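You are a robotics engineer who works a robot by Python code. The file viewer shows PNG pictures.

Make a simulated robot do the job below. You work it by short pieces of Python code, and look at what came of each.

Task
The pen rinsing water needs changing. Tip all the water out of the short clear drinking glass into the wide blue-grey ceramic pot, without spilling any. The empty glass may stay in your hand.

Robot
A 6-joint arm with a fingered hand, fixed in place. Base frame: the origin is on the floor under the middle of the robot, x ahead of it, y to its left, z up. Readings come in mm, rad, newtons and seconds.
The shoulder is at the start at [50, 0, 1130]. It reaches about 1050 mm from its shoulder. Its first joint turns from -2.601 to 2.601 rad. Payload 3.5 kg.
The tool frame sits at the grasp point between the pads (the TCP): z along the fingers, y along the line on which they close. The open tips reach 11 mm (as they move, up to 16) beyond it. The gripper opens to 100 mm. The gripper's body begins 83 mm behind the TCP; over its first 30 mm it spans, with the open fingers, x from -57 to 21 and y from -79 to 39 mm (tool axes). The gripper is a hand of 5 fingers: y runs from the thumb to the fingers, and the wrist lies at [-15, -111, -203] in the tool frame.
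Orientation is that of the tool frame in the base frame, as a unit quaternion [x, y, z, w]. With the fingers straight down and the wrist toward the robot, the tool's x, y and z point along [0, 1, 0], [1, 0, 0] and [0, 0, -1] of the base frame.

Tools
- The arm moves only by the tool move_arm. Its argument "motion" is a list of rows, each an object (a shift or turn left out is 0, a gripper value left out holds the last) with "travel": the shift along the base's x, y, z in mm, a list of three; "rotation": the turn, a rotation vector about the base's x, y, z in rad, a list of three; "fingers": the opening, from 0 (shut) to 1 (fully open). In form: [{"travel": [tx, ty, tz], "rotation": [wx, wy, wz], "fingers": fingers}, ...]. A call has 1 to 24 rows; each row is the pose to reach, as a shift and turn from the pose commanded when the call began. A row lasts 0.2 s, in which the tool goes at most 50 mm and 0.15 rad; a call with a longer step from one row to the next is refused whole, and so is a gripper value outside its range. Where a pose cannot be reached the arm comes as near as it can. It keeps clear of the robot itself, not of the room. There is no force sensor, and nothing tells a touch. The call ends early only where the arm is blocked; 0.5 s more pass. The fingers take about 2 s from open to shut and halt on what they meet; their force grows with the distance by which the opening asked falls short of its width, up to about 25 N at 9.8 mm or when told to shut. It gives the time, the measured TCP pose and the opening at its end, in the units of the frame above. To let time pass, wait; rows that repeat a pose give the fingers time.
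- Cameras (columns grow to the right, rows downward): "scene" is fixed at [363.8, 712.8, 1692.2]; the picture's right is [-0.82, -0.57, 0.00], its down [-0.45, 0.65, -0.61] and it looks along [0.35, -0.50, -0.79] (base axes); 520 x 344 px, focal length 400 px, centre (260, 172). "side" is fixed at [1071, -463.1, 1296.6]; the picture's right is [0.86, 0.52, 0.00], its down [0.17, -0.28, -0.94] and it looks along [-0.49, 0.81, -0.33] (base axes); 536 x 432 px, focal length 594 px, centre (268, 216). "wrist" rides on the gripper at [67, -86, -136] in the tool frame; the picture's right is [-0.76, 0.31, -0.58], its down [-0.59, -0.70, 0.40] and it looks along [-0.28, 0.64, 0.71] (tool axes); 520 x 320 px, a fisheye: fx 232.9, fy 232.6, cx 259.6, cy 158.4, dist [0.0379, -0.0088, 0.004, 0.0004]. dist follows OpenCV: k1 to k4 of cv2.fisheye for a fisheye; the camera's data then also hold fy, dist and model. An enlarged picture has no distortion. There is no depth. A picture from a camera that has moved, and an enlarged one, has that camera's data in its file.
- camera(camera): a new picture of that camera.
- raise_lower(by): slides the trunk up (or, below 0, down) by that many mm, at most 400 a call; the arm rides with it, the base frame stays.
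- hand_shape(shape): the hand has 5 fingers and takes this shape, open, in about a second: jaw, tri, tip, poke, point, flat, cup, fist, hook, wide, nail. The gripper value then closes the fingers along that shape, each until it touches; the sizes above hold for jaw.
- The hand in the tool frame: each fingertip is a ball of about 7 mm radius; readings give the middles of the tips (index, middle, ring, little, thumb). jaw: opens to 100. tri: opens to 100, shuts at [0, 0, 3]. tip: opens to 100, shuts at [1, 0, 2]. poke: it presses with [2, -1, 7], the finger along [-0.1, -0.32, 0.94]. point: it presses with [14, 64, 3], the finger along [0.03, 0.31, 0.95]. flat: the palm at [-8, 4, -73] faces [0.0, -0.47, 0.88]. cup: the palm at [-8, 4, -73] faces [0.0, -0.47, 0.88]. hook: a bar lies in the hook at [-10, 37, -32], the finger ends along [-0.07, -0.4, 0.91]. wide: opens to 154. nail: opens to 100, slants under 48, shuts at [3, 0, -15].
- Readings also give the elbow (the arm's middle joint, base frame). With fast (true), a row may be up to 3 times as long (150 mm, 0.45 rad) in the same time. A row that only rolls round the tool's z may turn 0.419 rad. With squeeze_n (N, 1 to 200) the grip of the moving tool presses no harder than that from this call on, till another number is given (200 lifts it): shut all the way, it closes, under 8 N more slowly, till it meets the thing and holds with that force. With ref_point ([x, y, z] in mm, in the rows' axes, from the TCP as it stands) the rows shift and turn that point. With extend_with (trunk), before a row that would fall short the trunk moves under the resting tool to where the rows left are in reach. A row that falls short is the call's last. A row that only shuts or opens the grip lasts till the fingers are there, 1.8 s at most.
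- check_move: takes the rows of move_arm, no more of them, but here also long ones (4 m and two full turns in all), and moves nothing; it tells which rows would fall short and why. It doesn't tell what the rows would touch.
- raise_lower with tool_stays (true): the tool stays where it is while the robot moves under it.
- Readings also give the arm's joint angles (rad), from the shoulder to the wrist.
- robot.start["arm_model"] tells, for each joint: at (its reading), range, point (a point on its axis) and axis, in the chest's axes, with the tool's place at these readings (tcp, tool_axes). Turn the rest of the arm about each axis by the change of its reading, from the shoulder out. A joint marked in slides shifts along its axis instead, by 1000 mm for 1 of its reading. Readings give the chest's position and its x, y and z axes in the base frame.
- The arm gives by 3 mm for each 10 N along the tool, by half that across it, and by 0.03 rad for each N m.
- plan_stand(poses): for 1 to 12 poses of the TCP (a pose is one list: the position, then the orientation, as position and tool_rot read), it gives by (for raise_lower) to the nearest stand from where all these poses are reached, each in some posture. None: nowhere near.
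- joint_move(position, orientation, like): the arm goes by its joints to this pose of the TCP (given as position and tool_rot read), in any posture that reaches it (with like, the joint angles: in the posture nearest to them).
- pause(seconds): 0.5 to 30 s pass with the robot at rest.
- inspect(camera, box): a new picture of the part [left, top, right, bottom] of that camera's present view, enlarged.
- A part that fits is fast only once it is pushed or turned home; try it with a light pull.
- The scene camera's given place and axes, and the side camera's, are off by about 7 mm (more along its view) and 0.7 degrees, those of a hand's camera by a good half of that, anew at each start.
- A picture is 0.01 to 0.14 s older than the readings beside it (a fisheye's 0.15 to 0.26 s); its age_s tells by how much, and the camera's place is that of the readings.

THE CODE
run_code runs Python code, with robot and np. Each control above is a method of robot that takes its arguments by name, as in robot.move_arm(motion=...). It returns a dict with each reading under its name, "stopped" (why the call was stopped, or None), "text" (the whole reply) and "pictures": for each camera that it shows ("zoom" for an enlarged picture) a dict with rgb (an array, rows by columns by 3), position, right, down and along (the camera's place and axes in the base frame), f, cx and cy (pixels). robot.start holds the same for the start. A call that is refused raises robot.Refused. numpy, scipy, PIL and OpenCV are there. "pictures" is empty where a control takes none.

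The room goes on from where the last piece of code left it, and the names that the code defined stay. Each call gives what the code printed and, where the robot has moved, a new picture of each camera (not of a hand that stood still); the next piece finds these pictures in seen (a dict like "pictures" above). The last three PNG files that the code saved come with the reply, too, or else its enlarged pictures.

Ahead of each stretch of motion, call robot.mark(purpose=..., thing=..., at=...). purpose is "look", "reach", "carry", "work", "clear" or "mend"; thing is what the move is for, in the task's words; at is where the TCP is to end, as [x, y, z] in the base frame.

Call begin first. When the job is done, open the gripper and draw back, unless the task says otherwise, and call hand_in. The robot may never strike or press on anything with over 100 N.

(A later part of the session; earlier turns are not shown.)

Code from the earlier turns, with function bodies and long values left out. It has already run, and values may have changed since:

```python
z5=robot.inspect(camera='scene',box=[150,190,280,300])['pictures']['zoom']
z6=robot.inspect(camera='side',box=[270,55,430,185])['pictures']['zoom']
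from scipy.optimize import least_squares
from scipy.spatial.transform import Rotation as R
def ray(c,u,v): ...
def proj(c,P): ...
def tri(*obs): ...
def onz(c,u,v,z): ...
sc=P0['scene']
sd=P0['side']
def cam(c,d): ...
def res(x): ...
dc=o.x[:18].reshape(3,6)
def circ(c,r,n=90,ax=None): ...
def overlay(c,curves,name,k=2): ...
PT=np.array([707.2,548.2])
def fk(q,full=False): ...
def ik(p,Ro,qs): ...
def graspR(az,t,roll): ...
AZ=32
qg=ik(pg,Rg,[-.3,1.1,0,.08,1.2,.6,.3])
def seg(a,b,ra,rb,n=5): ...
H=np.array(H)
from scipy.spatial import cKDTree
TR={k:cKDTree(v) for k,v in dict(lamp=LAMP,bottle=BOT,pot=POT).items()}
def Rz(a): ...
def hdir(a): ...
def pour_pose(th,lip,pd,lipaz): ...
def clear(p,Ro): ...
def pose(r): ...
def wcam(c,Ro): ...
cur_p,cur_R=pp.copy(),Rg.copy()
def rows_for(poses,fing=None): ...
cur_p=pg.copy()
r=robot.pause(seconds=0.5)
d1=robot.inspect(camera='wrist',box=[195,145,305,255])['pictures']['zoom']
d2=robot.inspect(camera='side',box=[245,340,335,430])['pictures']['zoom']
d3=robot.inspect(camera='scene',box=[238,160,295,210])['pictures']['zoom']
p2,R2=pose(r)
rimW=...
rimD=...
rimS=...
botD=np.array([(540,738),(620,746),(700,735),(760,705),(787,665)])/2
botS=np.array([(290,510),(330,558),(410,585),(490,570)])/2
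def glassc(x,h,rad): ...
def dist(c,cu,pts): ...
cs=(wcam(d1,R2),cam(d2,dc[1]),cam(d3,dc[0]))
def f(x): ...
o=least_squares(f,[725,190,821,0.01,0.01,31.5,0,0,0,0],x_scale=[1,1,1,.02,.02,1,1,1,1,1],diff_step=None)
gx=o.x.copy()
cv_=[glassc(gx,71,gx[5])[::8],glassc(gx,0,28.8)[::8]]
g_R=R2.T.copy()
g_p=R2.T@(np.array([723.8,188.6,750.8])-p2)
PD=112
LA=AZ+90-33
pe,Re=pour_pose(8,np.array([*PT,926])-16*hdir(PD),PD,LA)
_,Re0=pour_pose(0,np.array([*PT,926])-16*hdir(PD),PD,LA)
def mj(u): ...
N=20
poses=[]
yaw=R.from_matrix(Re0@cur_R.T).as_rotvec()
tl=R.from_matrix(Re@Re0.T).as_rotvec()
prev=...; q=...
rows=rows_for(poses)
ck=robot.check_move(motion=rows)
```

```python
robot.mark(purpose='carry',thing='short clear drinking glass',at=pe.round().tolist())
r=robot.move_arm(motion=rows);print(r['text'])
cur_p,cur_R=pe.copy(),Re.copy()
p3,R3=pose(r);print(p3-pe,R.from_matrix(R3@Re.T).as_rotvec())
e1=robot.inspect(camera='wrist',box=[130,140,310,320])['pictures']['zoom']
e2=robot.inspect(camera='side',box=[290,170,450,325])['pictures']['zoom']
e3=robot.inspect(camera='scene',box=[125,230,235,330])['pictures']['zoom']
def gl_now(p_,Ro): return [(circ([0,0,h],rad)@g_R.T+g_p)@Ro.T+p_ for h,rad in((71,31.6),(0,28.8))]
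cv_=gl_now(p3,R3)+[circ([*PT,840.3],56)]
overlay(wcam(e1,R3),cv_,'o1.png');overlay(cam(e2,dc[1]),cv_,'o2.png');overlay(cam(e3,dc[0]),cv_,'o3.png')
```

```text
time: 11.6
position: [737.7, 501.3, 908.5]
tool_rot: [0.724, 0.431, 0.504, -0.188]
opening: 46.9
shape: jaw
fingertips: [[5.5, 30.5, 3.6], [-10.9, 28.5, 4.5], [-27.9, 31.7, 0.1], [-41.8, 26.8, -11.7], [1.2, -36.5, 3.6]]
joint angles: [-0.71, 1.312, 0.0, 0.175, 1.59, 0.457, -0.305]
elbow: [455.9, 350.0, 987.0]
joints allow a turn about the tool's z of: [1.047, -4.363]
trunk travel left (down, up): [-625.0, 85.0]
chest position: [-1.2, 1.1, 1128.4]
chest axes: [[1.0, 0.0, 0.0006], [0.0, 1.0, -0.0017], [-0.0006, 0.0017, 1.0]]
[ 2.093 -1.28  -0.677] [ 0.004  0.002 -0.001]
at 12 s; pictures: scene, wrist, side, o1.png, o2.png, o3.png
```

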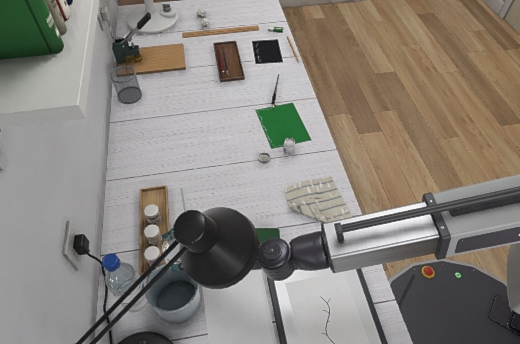

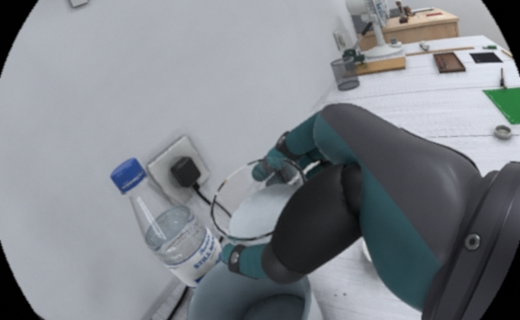

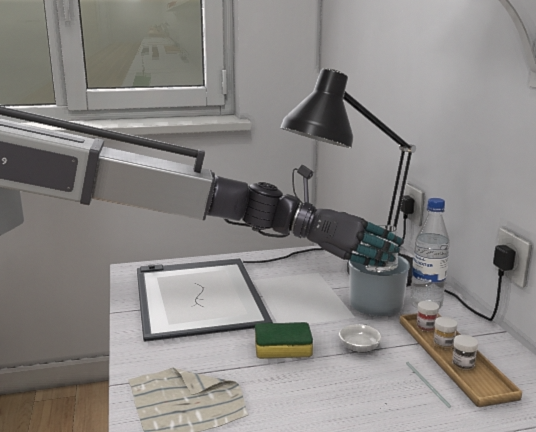

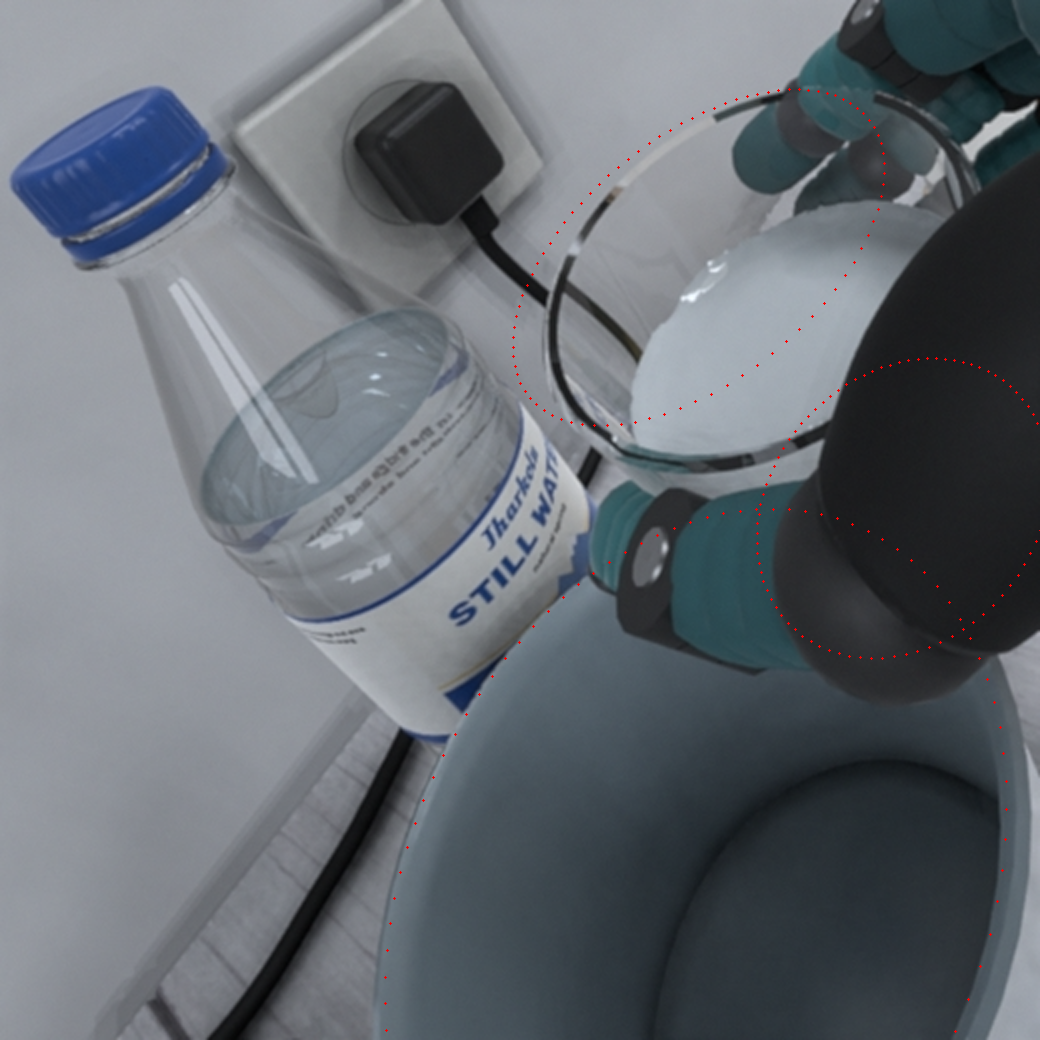

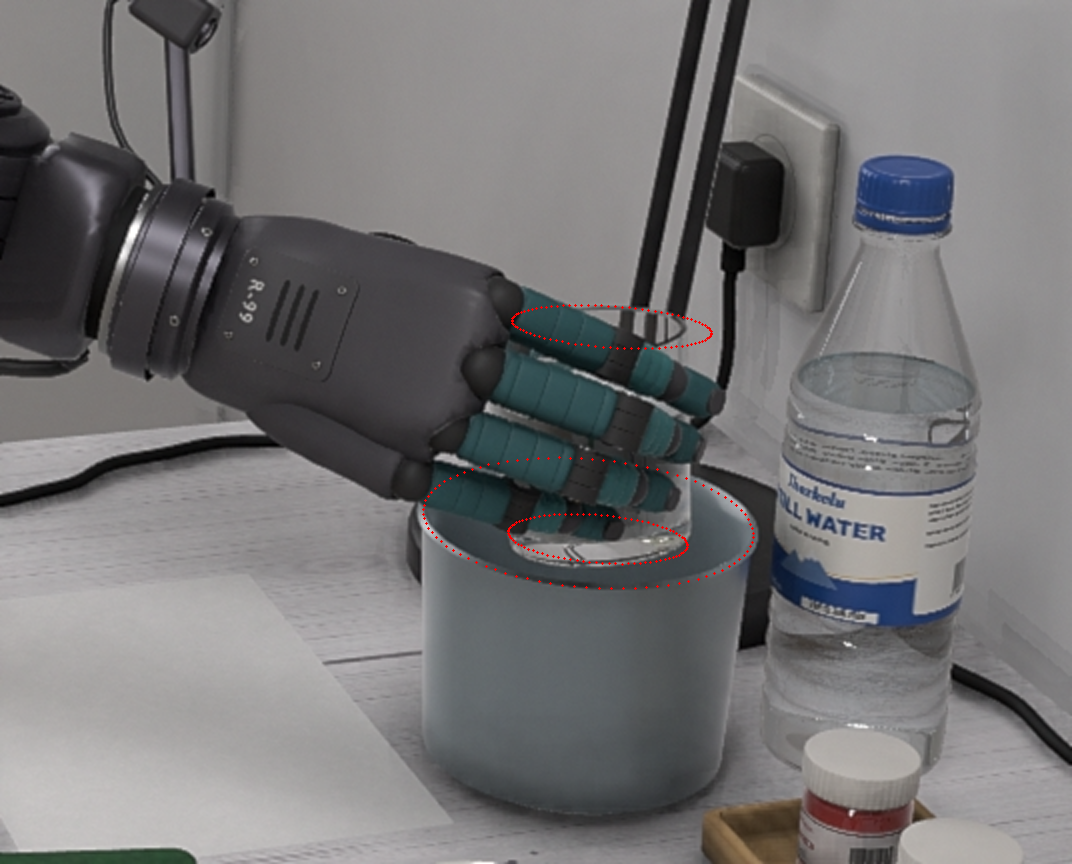

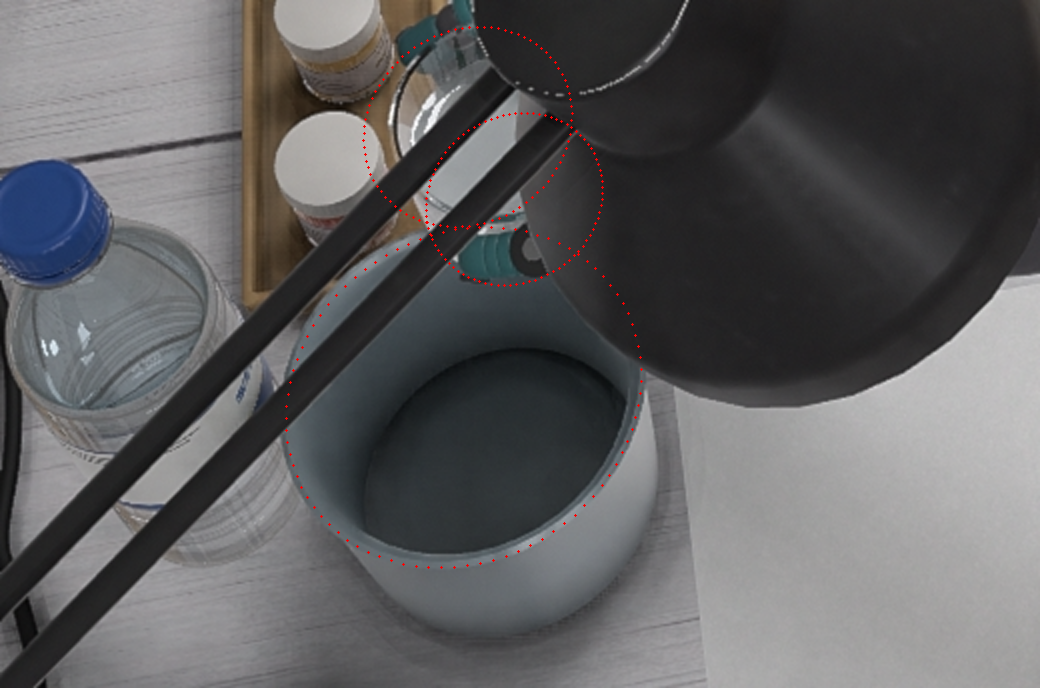

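```python
f0=robot.inspect(camera='wrist',box=[200,145,320,265])['pictures']['zoom']
r=robot.pause(seconds=0.7);print(r['text'])
p3,R3=pose(r)
f1=robot.inspect(camera='wrist',box=[200,145,320,265])['pictures']['zoom']
f2=robot.inspect(camera='side',box=[340,210,420,285])['pictures']['zoom']
overlay(f0,[],'o1.png');overlay(f1,[],'o2.png');overlay(f2,[],'o3.png')
```

```text
time: 13.4
position: [737.6, 501.2, 908.5]
tool_rot: [0.724, 0.431, 0.505, -0.188]
opening: 46.5
shape: jaw
fingertips: [[5.5, 30.5, 3.6], [-11.3, 29.2, 3.7], [-27.9, 31.7, 0.1], [-41.8, 26.8, -11.7], [-0.3, -36.2, 3.9]]
joint angles: [-0.71, 1.312, 0.0, 0.175, 1.59, 0.457, -0.305]
elbow: [456.4, 347.3, 987.2]
trunk travel left (down, up): [-625.0, 85.0]
chest position: [-1.2, 1.1, 1128.4]
chest axes: [[1.0, 0.0, 0.0006], [0.0, 1.0, -0.0017], [-0.0006, 0.0017, 1.0]]
at 14 s; pictures: scene, wrist, side, o1.png, o2.png, o3.png
```

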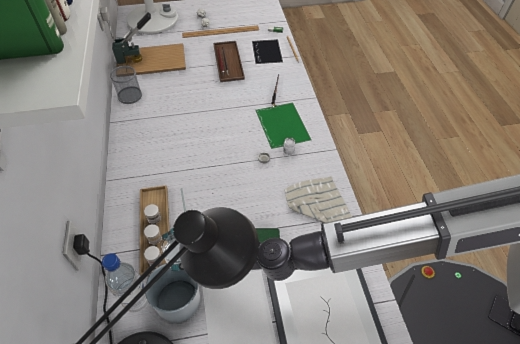

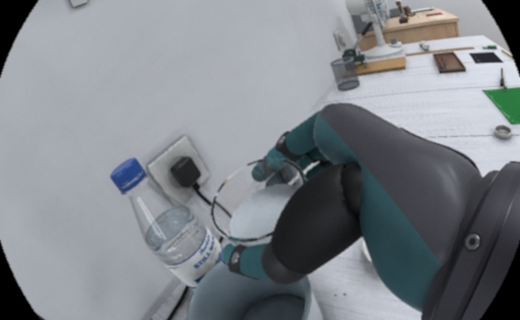

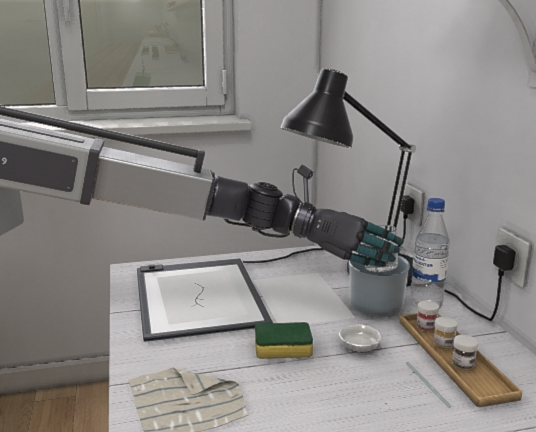

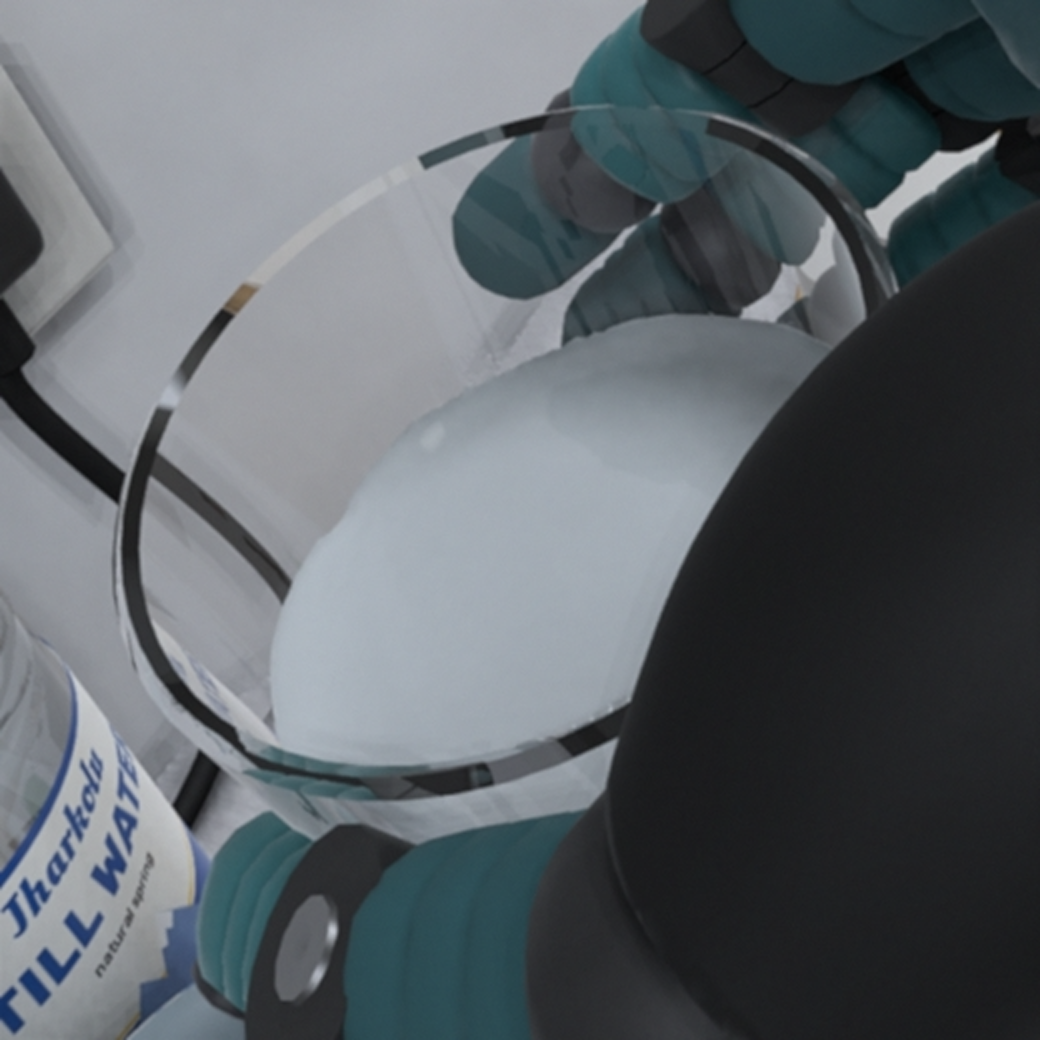

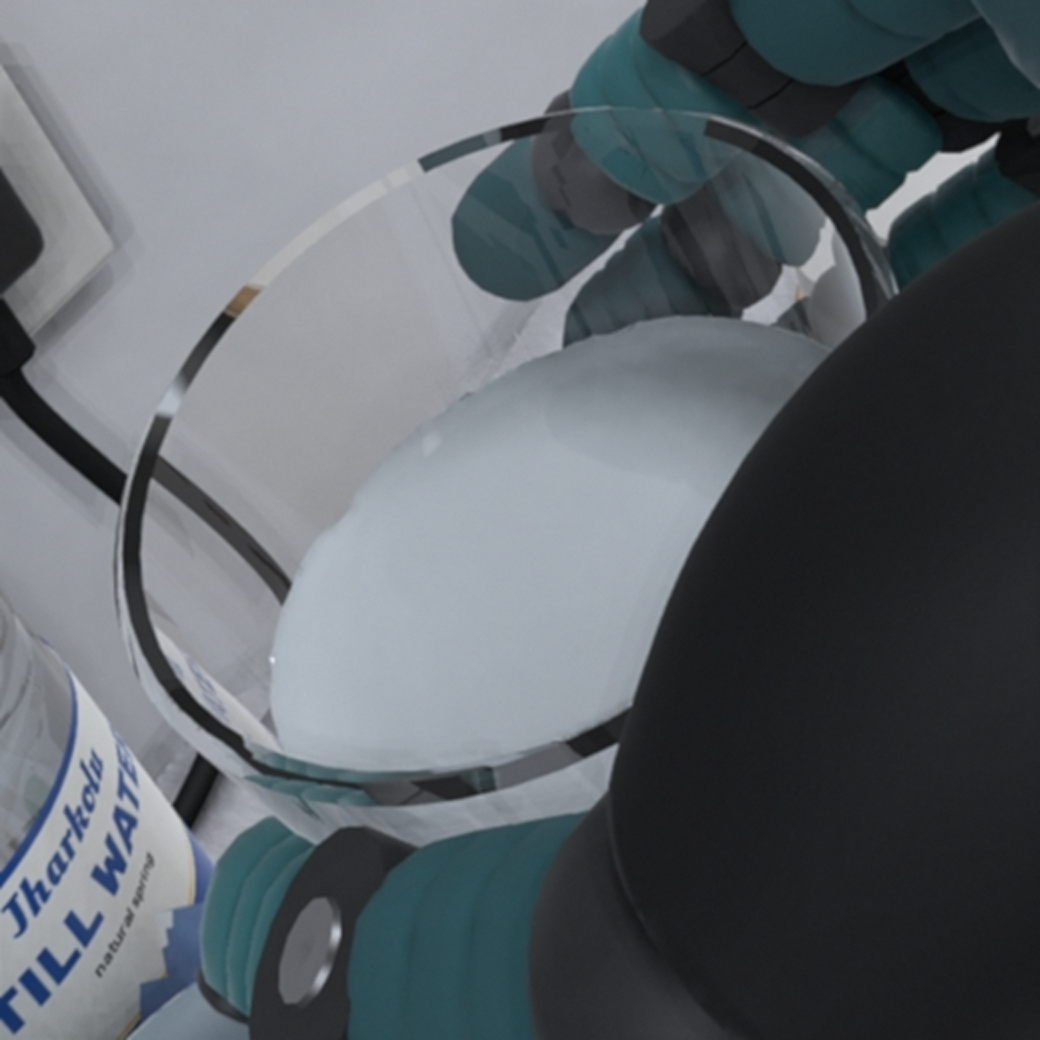

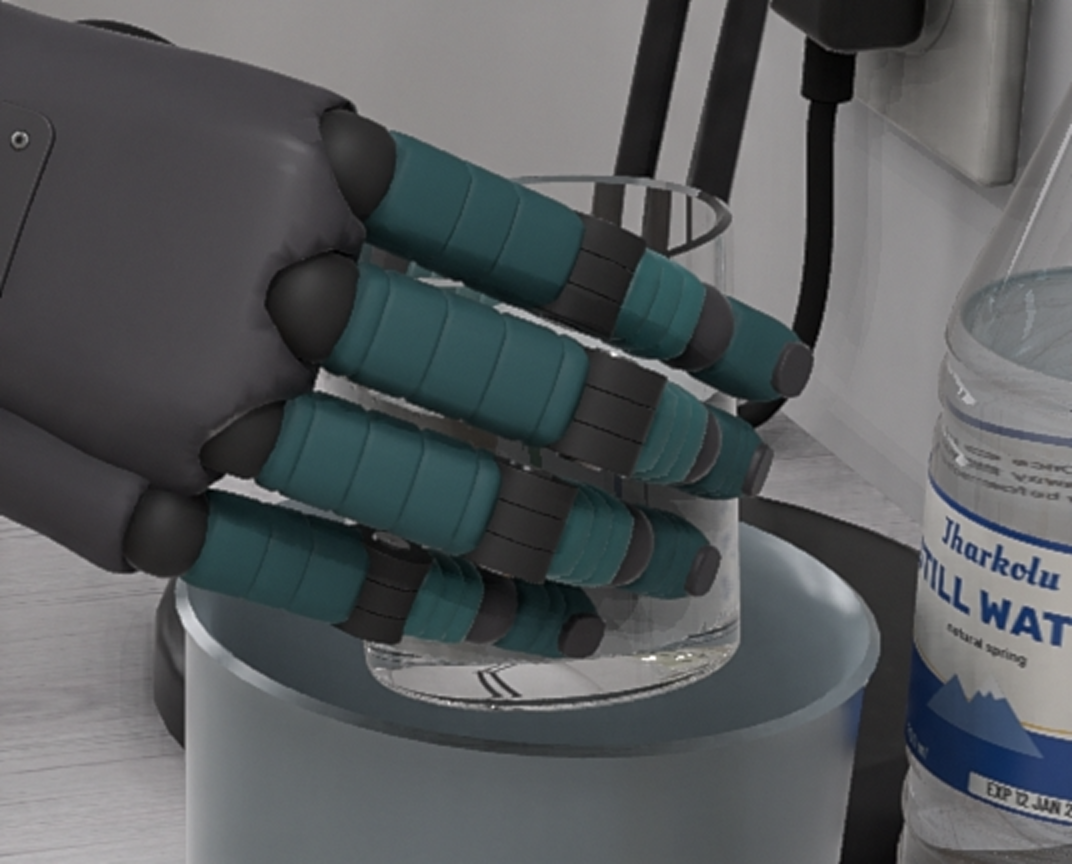

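```python
rimW=np.array([(160,420),(137,490),(130,560),(142,630),(175,690),(235,745),(300,773),(400,788),(490,780),(570,750),(625,722),(875,300),(855,240),(810,178),(750,137),(710,126),(540,124),(500,133),(422,164),(330,218),(245,300),(200,355)])/2
rimD=np.array([(520,181),(590,178),(660,184),(710,200),(727,220),(705,241),(680,250)])/2
botD=np.array([(370,670),(400,692),(460,706),(540,710),(620,702),(690,682),(730,658)])/2
cs=(wcam(f1,R3),cam(f2,dc[1]))
def f(x):
    rim=glassc(x,71,31.64);bot=glassc(x,0,28.8)
    cd=cam(cs[1],np.r_[x[5]*np.array(cs[1]['right'])+x[6]*np.array(cs[1]['down']),0,0,0])
    return np.r_[dist(cs[0],rim,rimW)/2,dist(cd,rim,rimD),dist(cd,bot,botD)/1.5,(x[5:7]-[-1,-1.5])/1.5]
old=gl_now(p3,R3)[0][:-1].mean(0)
o=least_squares(f,[*(old+[-7,-3,0]),-.1,-.15,0,0],x_scale=[1,1,1,.02,.02,1,1])
gx=o.x.copy();print(old,gx,np.sqrt((o.fun**2).mean()),np.degrees(gx[3:5]))
Mg=R.from_rotvec([gx[3],gx[4],0]).as_matrix();print('axis',Mg[:,2],'was',R3@g_R[:,2],'foot',gx[:3]-71*Mg[:,2])
print('in tool: rim',R3.T@(gx[:3]-p3),'axis',R3.T@Mg[:,2],'was',g_p+71*g_R[:,2],g_R[:,2])
cv_=[glassc(gx,71,31.64)[::8],glassc(gx,0,28.8)[::8]]
overlay(cs[0],cv_,'o1.png');overlay(cs[1],cv_,'o2.png');overlay(cam(e3,dc[0]),cv_,'o3.png')
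```

```text
[726.89  502.971 929.724] [717.699 495.287 929.142  -0.064  -0.162  -3.019  -0.395] 1.4179725338373108 [-3.688 -9.269]
axis [-0.161  0.064  0.985] was [-0.051  0.124  0.991] foot [729.127 490.739 859.216]
in tool: rim [ 13.505  -9.529 -24.165] axis [ 0.888 -0.006 -0.459] was [ 18.451  -6.243 -13.743] [ 0.933  0.051 -0.357]
at 14 s; pictures: o1.png, o2.png, o3.png
```

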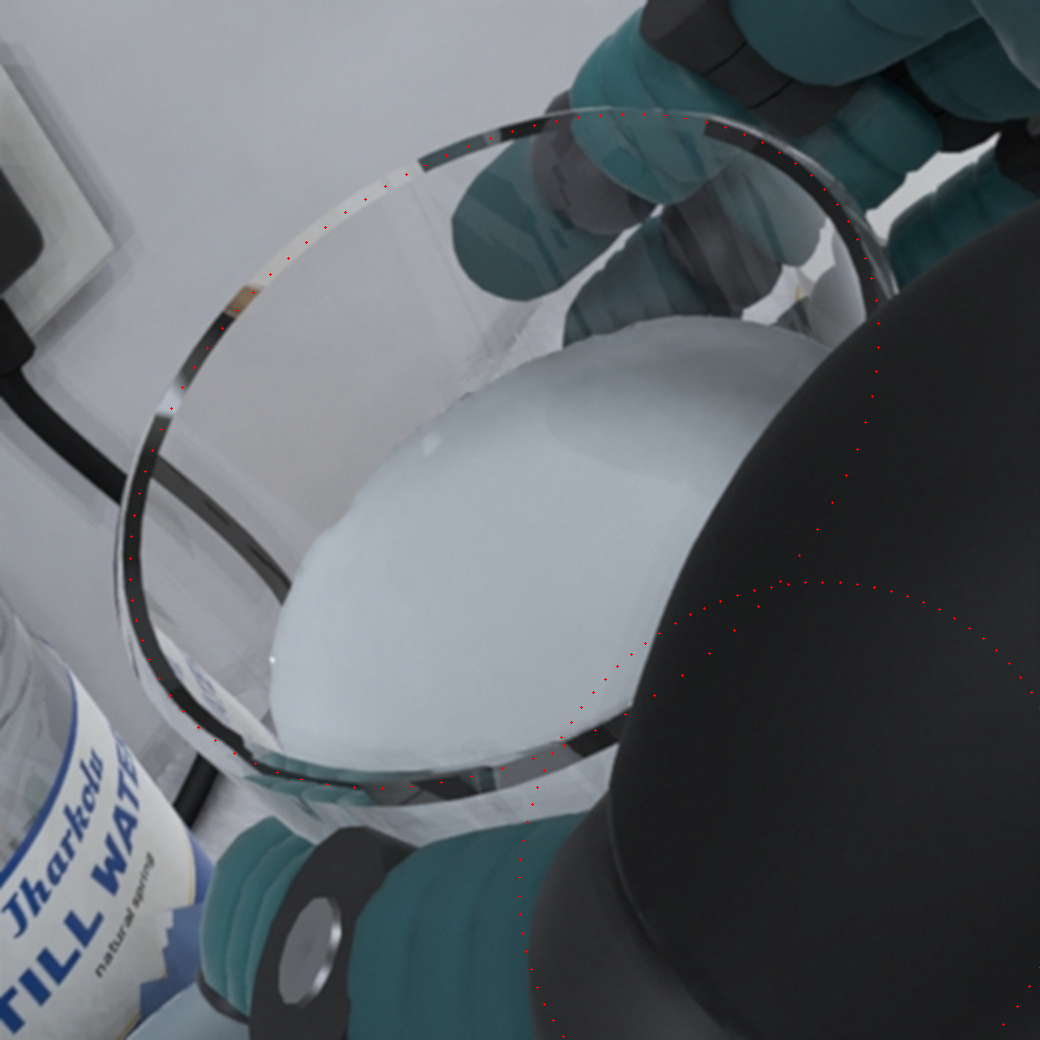

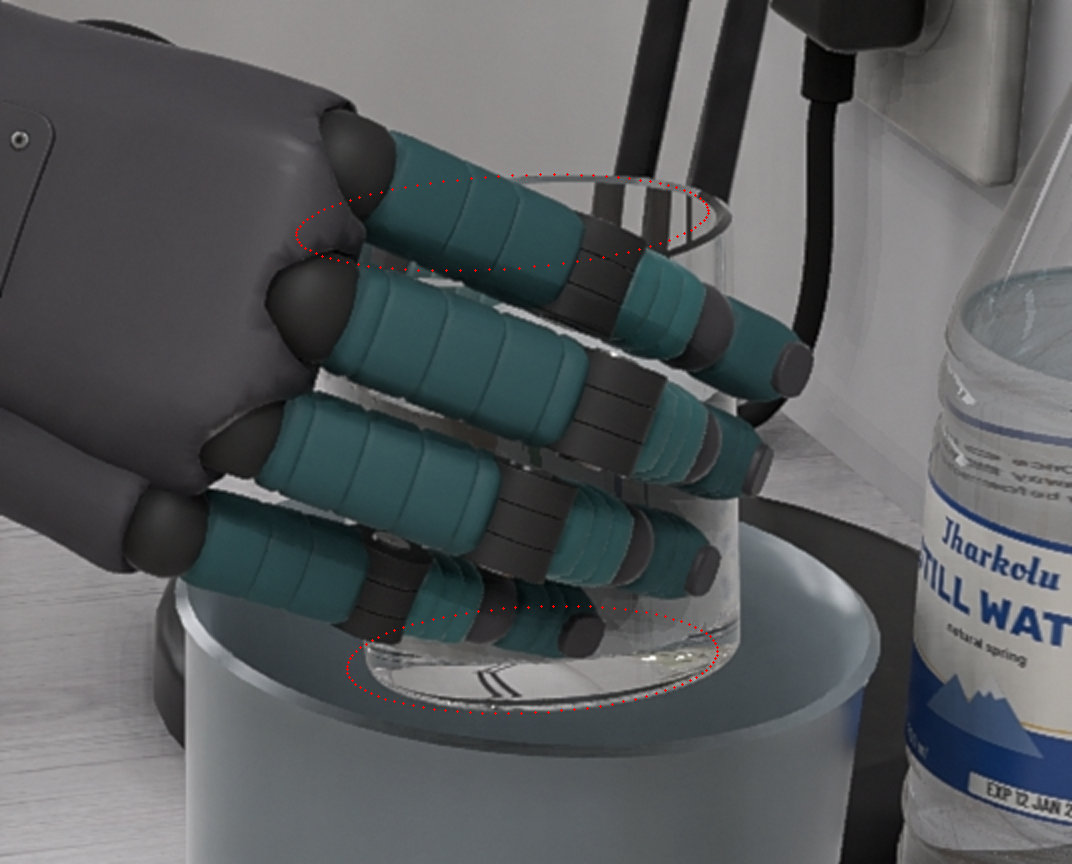

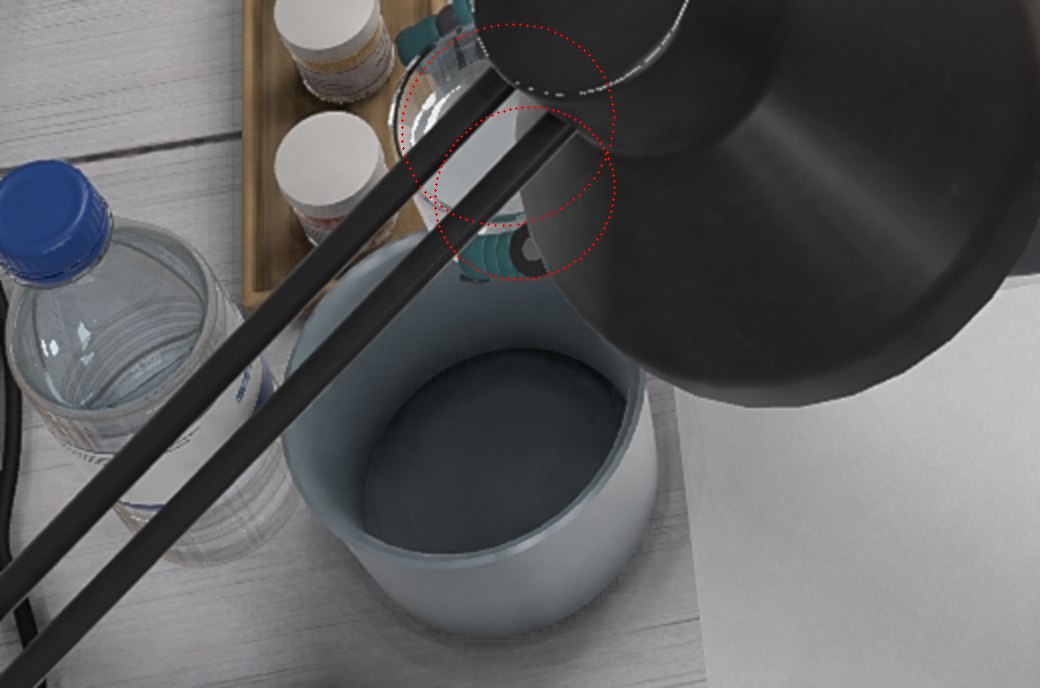

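```python
sdc,scc=cam(sd,dc[1]),cam(sc,dc[0])
lb,e=tri((sdc,384,249),(scc,143,343));print('lamp foot joint',lb,e)
# elbow: on the side camera's ray, in the upright plane through foot joint and head
n=np.cross(np.array([603,538,0])-[lb[0],lb[1],0],[0,0,1]);n/=np.linalg.norm(n)
def onplane(u,v):
    o_,d_=ray(sdc,u,v);return o_+d_*((lb-o_)@n)/(d_@n)
le=onplane(407,149);lh=onplane(345,95);print(le,lh)
ARM=np.vstack([np.linspace(lb,le,60),np.linspace(le,lh,50)])
TR['lamparm']=cKDTree(np.vstack([ARM+d for d in([14,0,0],[-14,0,0],[0,14,0],[0,-14,0])]))
rimc=np.array([719.8,496.3,929.2])
g_R=R3.T@Mg;g_p=R3.T@(rimc-71*Mg[:,2]-p3)
th_g=Mg.T@(R3@np.array(r['fingertips'][4])+p3-rimc);print('thumb in glass',th_g,np.degrees(np.arctan2(th_g[1],th_g[0])))
TH=[15,25,35,45,60,75,90,105,120];LZ=[921,917,910,902,887,875,868,866,866]
for pd,la in((92,88),(100,88),(88,88),(100,94)):
    print(pd,la);q=np.array(r['joint angles'])
    for th,lz in zip(TH,LZ):
        p_,Ro=pour_pose(th,np.array([*PT,lz])-14*hdir(pd),pd,la);q=ik(p_,Ro,q)
        print(th,p_.round(),fk(q,True)[2][5].round(),q.round(2),clear(p_,Ro))
```

```text
lamp foot joint [677.5 666.1 823.6] [4.0, 4.0]
[ 695.784  697.538 1034.651] [ 615.379  559.285 1152.896]
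thumb in glass [-13.794  29.444 -24.774] 115.10172697845695
92 88
15 [723. 505. 905.] [ 532.  423. 1009.] [-0.72  1.38  0.    0.17  2.14  0.53 -0.99] {'lamp': (7, 140), 'bottle': (72, 65), 'pot': (49, 16), 'lamparm': (89, 132)}
25 [723. 503. 907.] [ 531.  440. 1022.] [-0.74  1.41  0.    0.18  2.15  0.64 -1.15] {'lamp': (3, 136), 'bottle': (73, 64), 'pot': (51, 15), 'lamparm': (79, 132)}
35 [723. 501. 905.] [ 531.  460. 1028.] [-0.76  1.42  0.    0.19  2.13  0.75 -1.28] {'lamp': (4, 133), 'bottle': (73, 62), 'pot': (46, 13), 'lamparm': (76, 131)}
45 [723. 501. 903.] [ 530.  481. 1030.] [-0.79  1.43  0.    0.21  2.08  0.85 -1.4 ] {'lamp': (5, 132), 'bottle': (71, 60), 'pot': (40, 16), 'lamparm': (78, 130)}
60 [723. 503. 897.] [ 529.  516. 1023.] [-0.82  1.42  0.    0.23  2.    0.98 -1.57] {'lamp': (1, 135), 'bottle': (65, 58), 'pot': (29, 21), 'lamparm': (88, 128)}
75 [723. 506. 893.] [ 528.  552. 1010.] [-0.86  1.41  0.    0.26  1.91  1.11 -1.73] {'lamp': (7, 139), 'bottle': (58, 55), 'pot': (23, 24), 'lamparm': (75, 126)}
90 [723. 512. 893.] [526. 586. 992.] [-0.89  1.39  0.    0.29  1.81  1.21 -1.89] {'lamp': (29, 143), 'bottle': (47, 49), 'pot': (22, 29), 'lamparm': (61, 125)}
105 [722. 519. 896.] [525. 616. 971.] [-0.91  1.37  0.    0.31  1.7   1.3  -2.07] {'lamp': (57, 139), 'bottle': (35, 42), 'pot': (27, 36), 'lamparm': (52, 117)}
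120 [722. 527. 899.] [524. 640. 944.] [-0.93  1.34  0.    0.34  1.58  1.37 -2.24] {'lamp': (78, 125), 'bottle': (22, 35), 'pot': (33, 43), 'lamparm': (47, 101)}
100 88
15 [729. 508. 905.] [ 551.  400. 1009.] [-0.67  1.38  0.    0.17  2.34  0.39 -1.25] {'lamp': (11, 142), 'bottle': (63, 61), 'pot': (49, 16), 'lamparm': (95, 132)}
25 [729. 505. 907.] [ 548.  417. 1022.] [-0.7   1.41  0.    0.18  2.29  0.5  -1.35] {'lamp': (6, 138), 'bottle': (64, 60), 'pot': (51, 15), 'lamparm': (86, 132)}
35 [729. 504. 905.] [ 545.  436. 1028.] [-0.72  1.42  0.    0.19  2.22  0.6  -1.44] {'lamp': (8, 136), 'bottle': (64, 58), 'pot': (46, 13), 'lamparm': (83, 131)}
45 [729. 504. 903.] [ 541.  457. 1030.] [-0.75  1.42  0.    0.2   2.15  0.7  -1.53] {'lamp': (11, 135), 'bottle': (62, 56), 'pot': (40, 16), 'lamparm': (85, 130)}
60 [729. 505. 897.] [ 535.  491. 1023.] [-0.79  1.42  0.    0.22  2.03  0.83 -1.65] {'lamp': (8, 137), 'bottle': (56, 53), 'pot': (29, 21), 'lamparm': (97, 128)}
75 [728. 509. 893.] [ 529.  527. 1010.] [-0.83  1.4   0.    0.24  1.91  0.95 -1.78] {'lamp': (11, 141), 'bottle': (49, 49), 'pot': (23, 24), 'lamparm': (92, 127)}
90 [727. 514. 893.] [523. 560. 992.] [-0.87  1.38  0.    0.27  1.79  1.06 -1.93] {'lamp': (26, 144), 'bottle': (40, 44), 'pot': (22, 29), 'lamparm': (79, 126)}
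105 [726. 521. 896.] [518. 590. 971.] [-0.9   1.36  0.    0.29  1.67  1.15 -2.08] {'lamp': (52, 142), 'bottle': (31, 39), 'pot': (27, 36), 'lamparm': (70, 118)}
120 [725. 529. 899.] [514. 613. 944.] [-0.92  1.33  0.    0.31  1.55  1.23 -2.23] {'lamp': (76, 127), 'bottle': (21, 34), 'pot': (33, 43), 'lamparm': (54, 102)}
88 88
15 [720. 504. 905.] [ 524.  436. 1009.] [-0.74  1.38  0.    0.18  2.09  0.61 -0.9 ] {'lamp': (5, 139), 'bottle': (76, 67), 'pot': (49, 16), 'lamparm': (85, 132)}
25 [720. 502. 907.] [ 524.  453. 1022.] [-0.76  1.41  0.    0.19  2.11  0.72 -1.08] {'lamp': (0, 134), 'bottle': (78, 66), 'pot': (51, 15), 'lamparm': (76, 131)}
35 [720. 500. 905.] [ 525.  472. 1028.] [-0.78  1.42  0.    0.2   2.09  0.82 -1.22] {'lamp': (1, 132), 'bottle': (77, 64), 'pot': (46, 13), 'lamparm': (73, 130)}
45 [720. 500. 903.] [ 526.  494. 1030.] [-0.8   1.43  0.    0.21  2.06  0.92 -1.35] {'lamp': (2, 131), 'bottle': (75, 62), 'pot': (40, 16), 'lamparm': (74, 129)}
60 [720. 502. 897.] [ 527.  528. 1023.] [-0.84  1.42  0.    0.24  2.    1.06 -1.53] {'lamp': (-2, 134), 'bottle': (70, 60), 'pot': (29, 21), 'lamparm': (84, 127)}
75 [720. 505. 893.] [ 528.  564. 1010.] [-0.87  1.41  0.    0.27  1.91  1.18 -1.7 ] {'lamp': (8, 138), 'bottle': (62, 57), 'pot': (23, 24), 'lamparm': (66, 125)}
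90 [720. 511. 893.] [529. 598. 992.] [-0.89  1.39  0.    0.3   1.82  1.29 -1.88] {'lamp': (33, 142), 'bottle': (51, 51), 'pot': (22, 29), 'lamparm': (51, 124)}
105 [720. 518. 896.] [530. 628. 971.] [-0.92  1.37  0.    0.33  1.71  1.38 -2.06] {'lamp': (61, 137), 'bottle': (36, 44), 'pot': (27, 36), 'lamparm': (43, 116)}
120 [720. 526. 899.] [531. 652. 944.] [-0.93  1.35  0.    0.35  1.6   1.44 -2.24] {'lamp': (80, 123), 'bottle': (23, 37), 'pot': (33, 43), 'lamparm': (39, 101)}
100 94
15 [730. 506. 906.] [ 539.  417. 1004.] [-0.71  1.38  0.    0.18  2.12  0.47 -0.99] {'lamp': (11, 142), 'bottle': (68, 61), 'pot': (50, 16), 'lamparm': (92, 132)}
25 [730. 504. 907.] [ 537.  432. 1013.] [-0.73  1.39  0.    0.18  2.1   0.57 -1.13] {'lamp': (10, 138), 'bottle': (69, 60), 'pot': (52, 15), 'lamparm': (86, 132)}
35 [730. 503. 906.] [ 534.  450. 1017.] [-0.75  1.4   0.    0.19  2.05  0.66 -1.24] {'lamp': (12, 136), 'bottle': (69, 58), 'pot': (46, 13), 'lamparm': (85, 131)}
45 [730. 503. 904.] [ 530.  469. 1017.] [-0.77  1.4   0.    0.2   1.99  0.75 -1.35] {'lamp': (20, 135), 'bottle': (67, 56), 'pot': (40, 16), 'lamparm': (90, 130)}
60 [730. 504. 898.] [ 525.  499. 1006.] [-0.81  1.39  0.    0.22  1.89  0.87 -1.49] {'lamp': (23, 137), 'bottle': (60, 53), 'pot': (29, 21), 'lamparm': (105, 128)}
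75 [729. 508. 894.] [519. 530. 991.] [-0.85  1.38  0.    0.24  1.78  0.97 -1.64] {'lamp': (30, 141), 'bottle': (52, 49), 'pot': (22, 24), 'lamparm': (90, 127)}
90 [728. 514. 894.] [514. 559. 973.] [-0.88  1.36  0.    0.26  1.67  1.07 -1.8 ] {'lamp': (47, 144), 'bottle': (42, 44), 'pot': (21, 29), 'lamparm': (79, 126)}
105 [727. 522. 897.] [510. 583. 952.] [-0.9   1.34  0.    0.28  1.56  1.14 -1.97] {'lamp': (69, 142), 'bottle': (33, 39), 'pot': (26, 36), 'lamparm': (71, 118)}
120 [725. 530. 900.] [507. 602. 928.] [-0.92  1.31  0.    0.3   1.44  1.2  -2.13] {'lamp': (79, 127), 'bottle': (23, 34), 'pot': (32, 43), 'lamparm': (56, 102)}
at 14 s; pictures: none, as the robot has not moved
```

```python
h1=robot.inspect(camera='side',box=[200,95,370,245])['pictures']['zoom']
# lamp mouth fit
mD=np.array([(37,241),(70,246),(120,256),(170,270),(220,287),(260,302),(274,309),(250,308),(200,297),(150,283),(100,267),(60,252)],float)
mS=np.array([(395,150),(397,185),(385,230),(355,272),(310,302),(265,309),(215,297),(175,262),(153,220)],float)
cd,cs_=cam(z6,dc[1]),cam(z5,dc[0])
def mouth(x): return circ(x[:3],x[5],720,R.from_rotvec([x[3],x[4],0]).as_matrix())
o=least_squares(lambda x:np.r_[dist(cd,mouth(x),mD),dist(cs_,mouth(x),mS)],[589,501,1080,-.3,.1,66],x_scale=[1,1,1,.02,.02,1])
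lm=o.x;print(lm,np.sqrt((o.fun**2).mean()),mouth(lm)[mouth(lm)[:,2].argmin()],mouth(lm)[:,2].max())
wc=p3+R3@np.array([-15,-111,-203]);print('wrist',wc)
c=cam(h1,dc[1]);Bv=np.array([c['right'],c['down'],c['along']]).T
overlay(c,[mouth(lm)[::8],circ(wc,45,60,Bv),circ(wc,55,60,Bv),wc[None],circ(p3+R3@np.array([70,-92,-143]),32,40,Bv)],'o1.png')
for n,(a,b) in dict(tip=((250,890),(478,257)),ipcap=((310,948),(533,250))).items():
    P_,e=tri((wcam(f1,R3),a[0]/2,a[1]/2),(cam(e3,dc[0]),b[0]/2,b[1]/2));g=Mg.T@(P_-rimc)
    print(n,P_,e,g.round(1),np.hypot(*g[:2]).round(1),np.degrees(np.arctan2(g[1],g[0])).round())
```

```text
[ 592.702  496.903 1080.395   -0.349    0.113   69.932] 1.6370987433079853 [ 612.763  559.032 1055.333] 1105.457015698339
wrist [529.988 413.033 962.154]
tip [705.8 527.7 905.5] [0.5, 0.5] [-17.5  32.8 -19.1] 37.1 118.0
ipcap [689.2 519.1 915.2] [0.9, 0.9] [-32.3  23.5  -7.4] 40.0 144.0
at 14 s; pictures: o1.png
```

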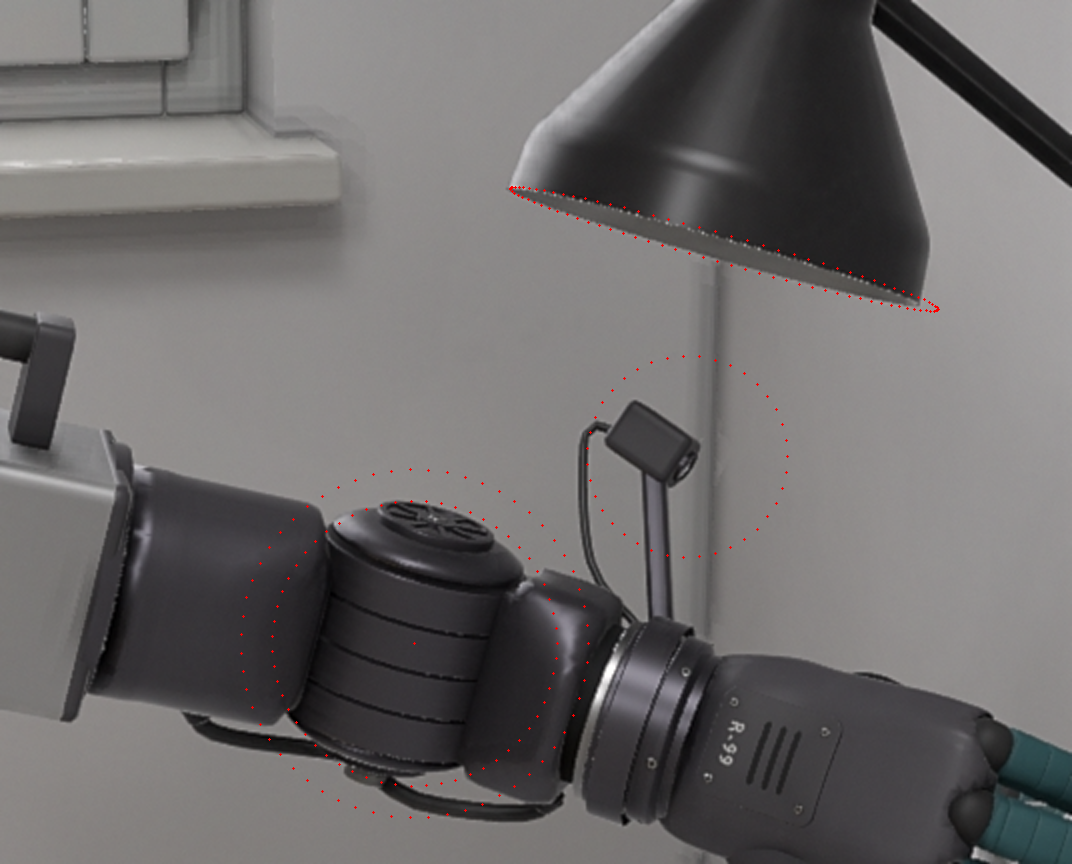

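```python
Lb=R.from_rotvec([lm[3],lm[4],0]).as_matrix()
LAMP=np.vstack([circ(lm[:3]+Lb[:,2]*h,rad,90,Lb) for h,rad in((0,69),(0,45),(0,20),(20,64),(45,45),(75,28),(120,26))])
TR['lamp']=cKDTree(LAMP)
H[-6:-1]=np.array(seg((-15,-72,-151),(-15,-111,-203),40,47));H[-1]=(73,-95,-146,26)
H=np.vstack([seg((-15,-111,-203),(-15,-111,-203),47,47,1),H])
PD,LA=106,99
lzf=lambda th:np.interp(th,[10,15,25,35,45,60,75,90,105,120],[924,921,916,909,901,886,873,866,864,864])
THS=[14,19,25,30,35,39,43,47,51,55,59,63,67,71,75,79,83,87,92,98,104,110,114,116]
off_p=cur_p-p3;off_R=cur_R@R3.T     # commanded minus measured
def pp_(th):
    p_,Ro=pour_pose(th,np.array([*PT,lzf(th)])-12*hdir(PD),PD,LA);return p_,Ro
a0,b0=pp_(10);dp=p3-a0;dr=R.from_matrix(R3@b0.T).as_rotvec();print(dp,np.degrees(dr))
poses=[];q=np.array(r['joint angles']);prev=(cur_p,cur_R)
for i,th in enumerate(THS):
    w=[.8,.5,.22,.05][i] if i<4 else 0
    p_,Ro=pp_(th);p_=p_+dp*w;Ro=R.from_rotvec(dr*w).as_matrix()@Ro
    q=ik(p_,Ro,q);ax=Ro@g_R[:,2]
    print(th,round(np.degrees(np.arccos(ax[2]))),p_.round(),fk(q,True)[2][5].round(),q.round(2),clear(p_,Ro),round(R.from_matrix(Ro@prev[1].T).magnitude(),3))
    poses.append((p_+off_p,off_R@Ro));prev=(p_,Ro)
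rows=rows_for(poses)
print(robot.check_move(motion=rows)['text'])
```

```text
[ 4.041 -9.757  2.314] [ 6.625 -7.288 -6.235]
14 12 [737. 502. 908.] [531. 417. 972.] [-0.71  1.33  0.    0.18  1.7   0.47 -0.49] {'lamp': (31, 145), 'bottle': (68, 61), 'pot': (51, 15), 'lamparm': (115, 139)} 0.088
19 17 [736. 504. 907.] [534. 422. 986.] [-0.72  1.35  0.    0.18  1.84  0.49 -0.74] {'lamp': (24, 143), 'bottle': (70, 59), 'pot': (55, 15), 'lamparm': (106, 135)} 0.124
25 24 [735. 505. 907.] [536. 430. 998.] [-0.72  1.37  0.    0.18  1.94  0.53 -0.97] {'lamp': (19, 139), 'bottle': (68, 57), 'pot': (52, 14), 'lamparm': (98, 132)} 0.137
30 30 [735. 506. 907.] [ 536.  438. 1005.] [-0.73  1.38  0.    0.19  1.98  0.57 -1.1 ] {'lamp': (17, 137), 'bottle': (65, 55), 'pot': (49, 13), 'lamparm': (96, 130)} 0.105
35 35 [735. 507. 906.] [ 535.  446. 1007.] [-0.74  1.39  0.    0.19  1.96  0.6  -1.18] {'lamp': (20, 136), 'bottle': (64, 53), 'pot': (46, 12), 'lamparm': (97, 129)} 0.092
39 39 [735. 506. 905.] [ 533.  452. 1006.] [-0.75  1.39  0.    0.19  1.93  0.64 -1.21] {'lamp': (23, 135), 'bottle': (63, 52), 'pot': (44, 12), 'lamparm': (100, 129)} 0.07
43 43 [735. 506. 905.] [ 531.  459. 1005.] [-0.76  1.38  0.    0.2   1.9   0.67 -1.25] {'lamp': (27, 135), 'bottle': (62, 52), 'pot': (41, 13), 'lamparm': (103, 128)} 0.07
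47 47 [735. 507. 903.] [ 529.  466. 1003.] [-0.77  1.38  0.    0.2   1.87  0.69 -1.29] {'lamp': (34, 135), 'bottle': (61, 51), 'pot': (38, 15), 'lamparm': (107, 128)} 0.07
51 51 [735. 507. 902.] [ 527.  473. 1000.] [-0.78  1.38  0.    0.21  1.84  0.72 -1.32] {'lamp': (43, 135), 'bottle': (59, 50), 'pot': (35, 17), 'lamparm': (111, 127)} 0.07
55 55 [735. 508. 900.] [525. 480. 996.] [-0.79  1.38  0.    0.21  1.81  0.75 -1.36] {'lamp': (45, 135), 'bottle': (57, 49), 'pot': (32, 18), 'lamparm': (116, 127)} 0.07
59 59 [734. 508. 899.] [523. 487. 992.] [-0.8   1.37  0.    0.21  1.78  0.78 -1.39] {'lamp': (47, 136), 'bottle': (55, 48), 'pot': (30, 19), 'lamparm': (122, 126)} 0.07
63 63 [734. 509. 897.] [521. 494. 988.] [-0.81  1.37  0.    0.22  1.74  0.8  -1.43] {'lamp': (48, 137), 'bottle': (53, 47), 'pot': (27, 20), 'lamparm': (118, 126)} 0.07
67 67 [734. 510. 896.] [519. 501. 983.] [-0.82  1.36  0.    0.22  1.71  0.83 -1.46] {'lamp': (50, 138), 'bottle': (51, 46), 'pot': (25, 21), 'lamparm': (114, 126)} 0.07
71 71 [733. 511. 895.] [517. 508. 978.] [-0.83  1.35  0.    0.23  1.68  0.86 -1.5 ] {'lamp': (53, 139), 'bottle': (48, 45), 'pot': (23, 22), 'lamparm': (110, 125)} 0.07
75 75 [733. 513. 894.] [515. 515. 973.] [-0.84  1.35  0.    0.23  1.65  0.88 -1.54] {'lamp': (57, 140), 'bottle': (46, 44), 'pot': (21, 22), 'lamparm': (107, 125)} 0.07
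79 79 [733. 514. 894.] [513. 522. 968.] [-0.84  1.34  0.    0.24  1.62  0.9  -1.58] {'lamp': (60, 140), 'bottle': (43, 43), 'pot': (21, 24), 'lamparm': (104, 125)} 0.07
83 83 [732. 516. 894.] [511. 528. 964.] [-0.85  1.34  0.    0.24  1.59  0.93 -1.62] {'lamp': (64, 141), 'bottle': (41, 42), 'pot': (21, 25), 'lamparm': (101, 124)} 0.07
87 87 [732. 517. 894.] [510. 534. 958.] [-0.86  1.33  0.    0.25  1.55  0.95 -1.66] {'lamp': (69, 142), 'bottle': (38, 41), 'pot': (20, 26), 'lamparm': (99, 124)} 0.07
92 92 [731. 520. 894.] [508. 542. 952.] [-0.87  1.32  0.    0.25  1.51  0.97 -1.71] {'lamp': (74, 143), 'bottle': (35, 40), 'pot': (21, 28), 'lamparm': (96, 124)} 0.087
98 98 [730. 523. 895.] [505. 550. 944.] [-0.88  1.32  0.    0.26  1.47  1.   -1.77] {'lamp': (73, 143), 'bottle': (32, 38), 'pot': (22, 32), 'lamparm': (92, 123)} 0.105
104 104 [729. 526. 896.] [503. 557. 936.] [-0.89  1.31  0.    0.26  1.42  1.02 -1.83] {'lamp': (73, 142), 'bottle': (28, 36), 'pot': (24, 34), 'lamparm': (83, 116)} 0.105
110 110 [728. 529. 898.] [501. 564. 927.] [-0.9   1.3   0.    0.27  1.37  1.04 -1.9 ] {'lamp': (74, 137), 'bottle': (25, 34), 'pot': (26, 38), 'lamparm': (74, 110)} 0.105
114 114 [728. 531. 898.] [500. 568. 921.] [-0.9   1.29  0.    0.27  1.34  1.06 -1.94] {'lamp': (75, 133), 'bottle': (23, 34), 'pot': (28, 40), 'lamparm': (68, 105)} 0.07
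116 116 [727. 533. 899.] [499. 570. 918.] [-0.9   1.29  0.    0.28  1.32  1.06 -1.96] {'lamp': (76, 131), 'bottle': (22, 33), 'pot': (29, 40), 'lamparm': (66, 103)} 0.035
every row is in reach
fingertips at the last pose, as now bent (base frame): [[748.0, 551.0, 914.0], [745.0, 538.0, 923.0], [741.0, 529.0, 938.0], [728.0, 523.0, 950.0], [706.0, 514.0, 875.0]]
at 14 s; pictures: scene, wrist, side
```

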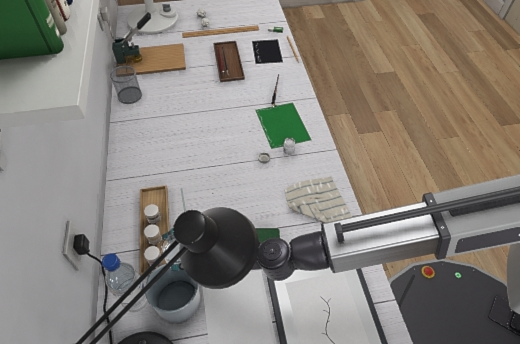

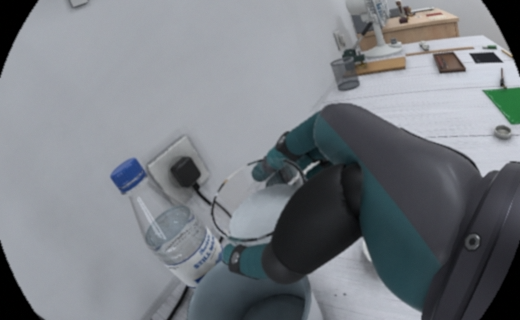

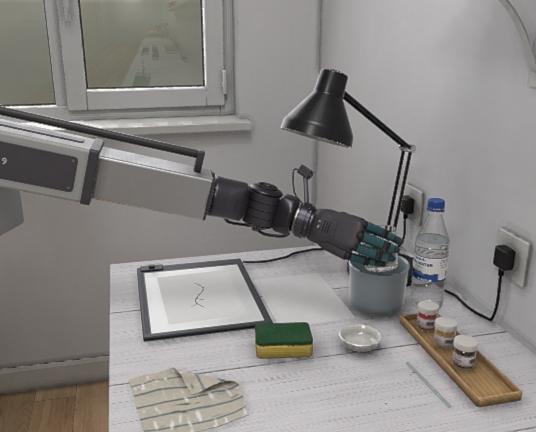

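```python
robot.mark(purpose='work',thing='tip the water from the glass into the blue-grey ceramic pot',at=poses[-1][0].round().tolist())
r=robot.move_arm(motion=rows);print(r['text'])
cur_p,cur_R=poses[-1]
r=robot.pause(seconds=1.0);print(r['text'])
p4,R4=pose(r)
k1=robot.inspect(camera='wrist',box=[150,130,340,320])['pictures']['zoom']
k2=robot.inspect(camera='side',box=[300,195,450,335])['pictures']['zoom']
k3=robot.inspect(camera='scene',box=[125,235,235,335])['pictures']['zoom']
overlay(wcam(k1,R4),gl_now(p4,R4),'o1.png');overlay(k2,[],'o2.png');overlay(k3,[],'o3.png')
```

```text
time: 19.4
position: [725.5, 533.5, 898.6]
tool_rot: [0.504, 0.659, 0.044, 0.557]
opening: 42.3
shape: jaw
fingertips: [[4.9, 28.5, 3.0], [-10.8, 28.1, 5.1], [-26.6, 29.4, -0.7], [-42.6, 25.1, -11.2], [2.3, -38.0, 3.9]]
joint angles: [-0.904, 1.286, 0.0, 0.276, 1.321, 1.063, -1.963]
elbow: [438.9, 495.5, 948.0]
joints allow a turn about the tool's z of: [0.524, -0.698]
trunk travel left (down, up): [-625.0, 85.0]
chest position: [-1.4, 1.4, 1128.4]
chest axes: [[1.0, 0.0, 0.0007], [0.0, 1.0, -0.002], [-0.0007, 0.002, 1.0]]
time: 20.4
position: [725.5, 533.5, 898.5]
tool_rot: [0.504, 0.658, 0.043, 0.557]
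opening: 42.3
shape: jaw
fingertips: [[4.9, 28.5, 3.0], [-10.8, 28.1, 5.1], [-26.6, 29.4, -0.7], [-42.6, 25.1, -11.2], [2.3, -38.0, 3.9]]
joint angles: [-0.904, 1.286, 0.0, 0.276, 1.321, 1.063, -1.963]
elbow: [438.9, 495.5, 948.0]
trunk travel left (down, up): [-625.0, 85.0]
chest position: [-1.4, 1.4, 1128.4]
chest axes: [[1.0, 0.0, 0.0007], [0.0, 1.0, -0.002], [-0.0007, 0.002, 1.0]]
at 20 s; pictures: scene, wrist, side, o1.png, o2.png, o3.png
```

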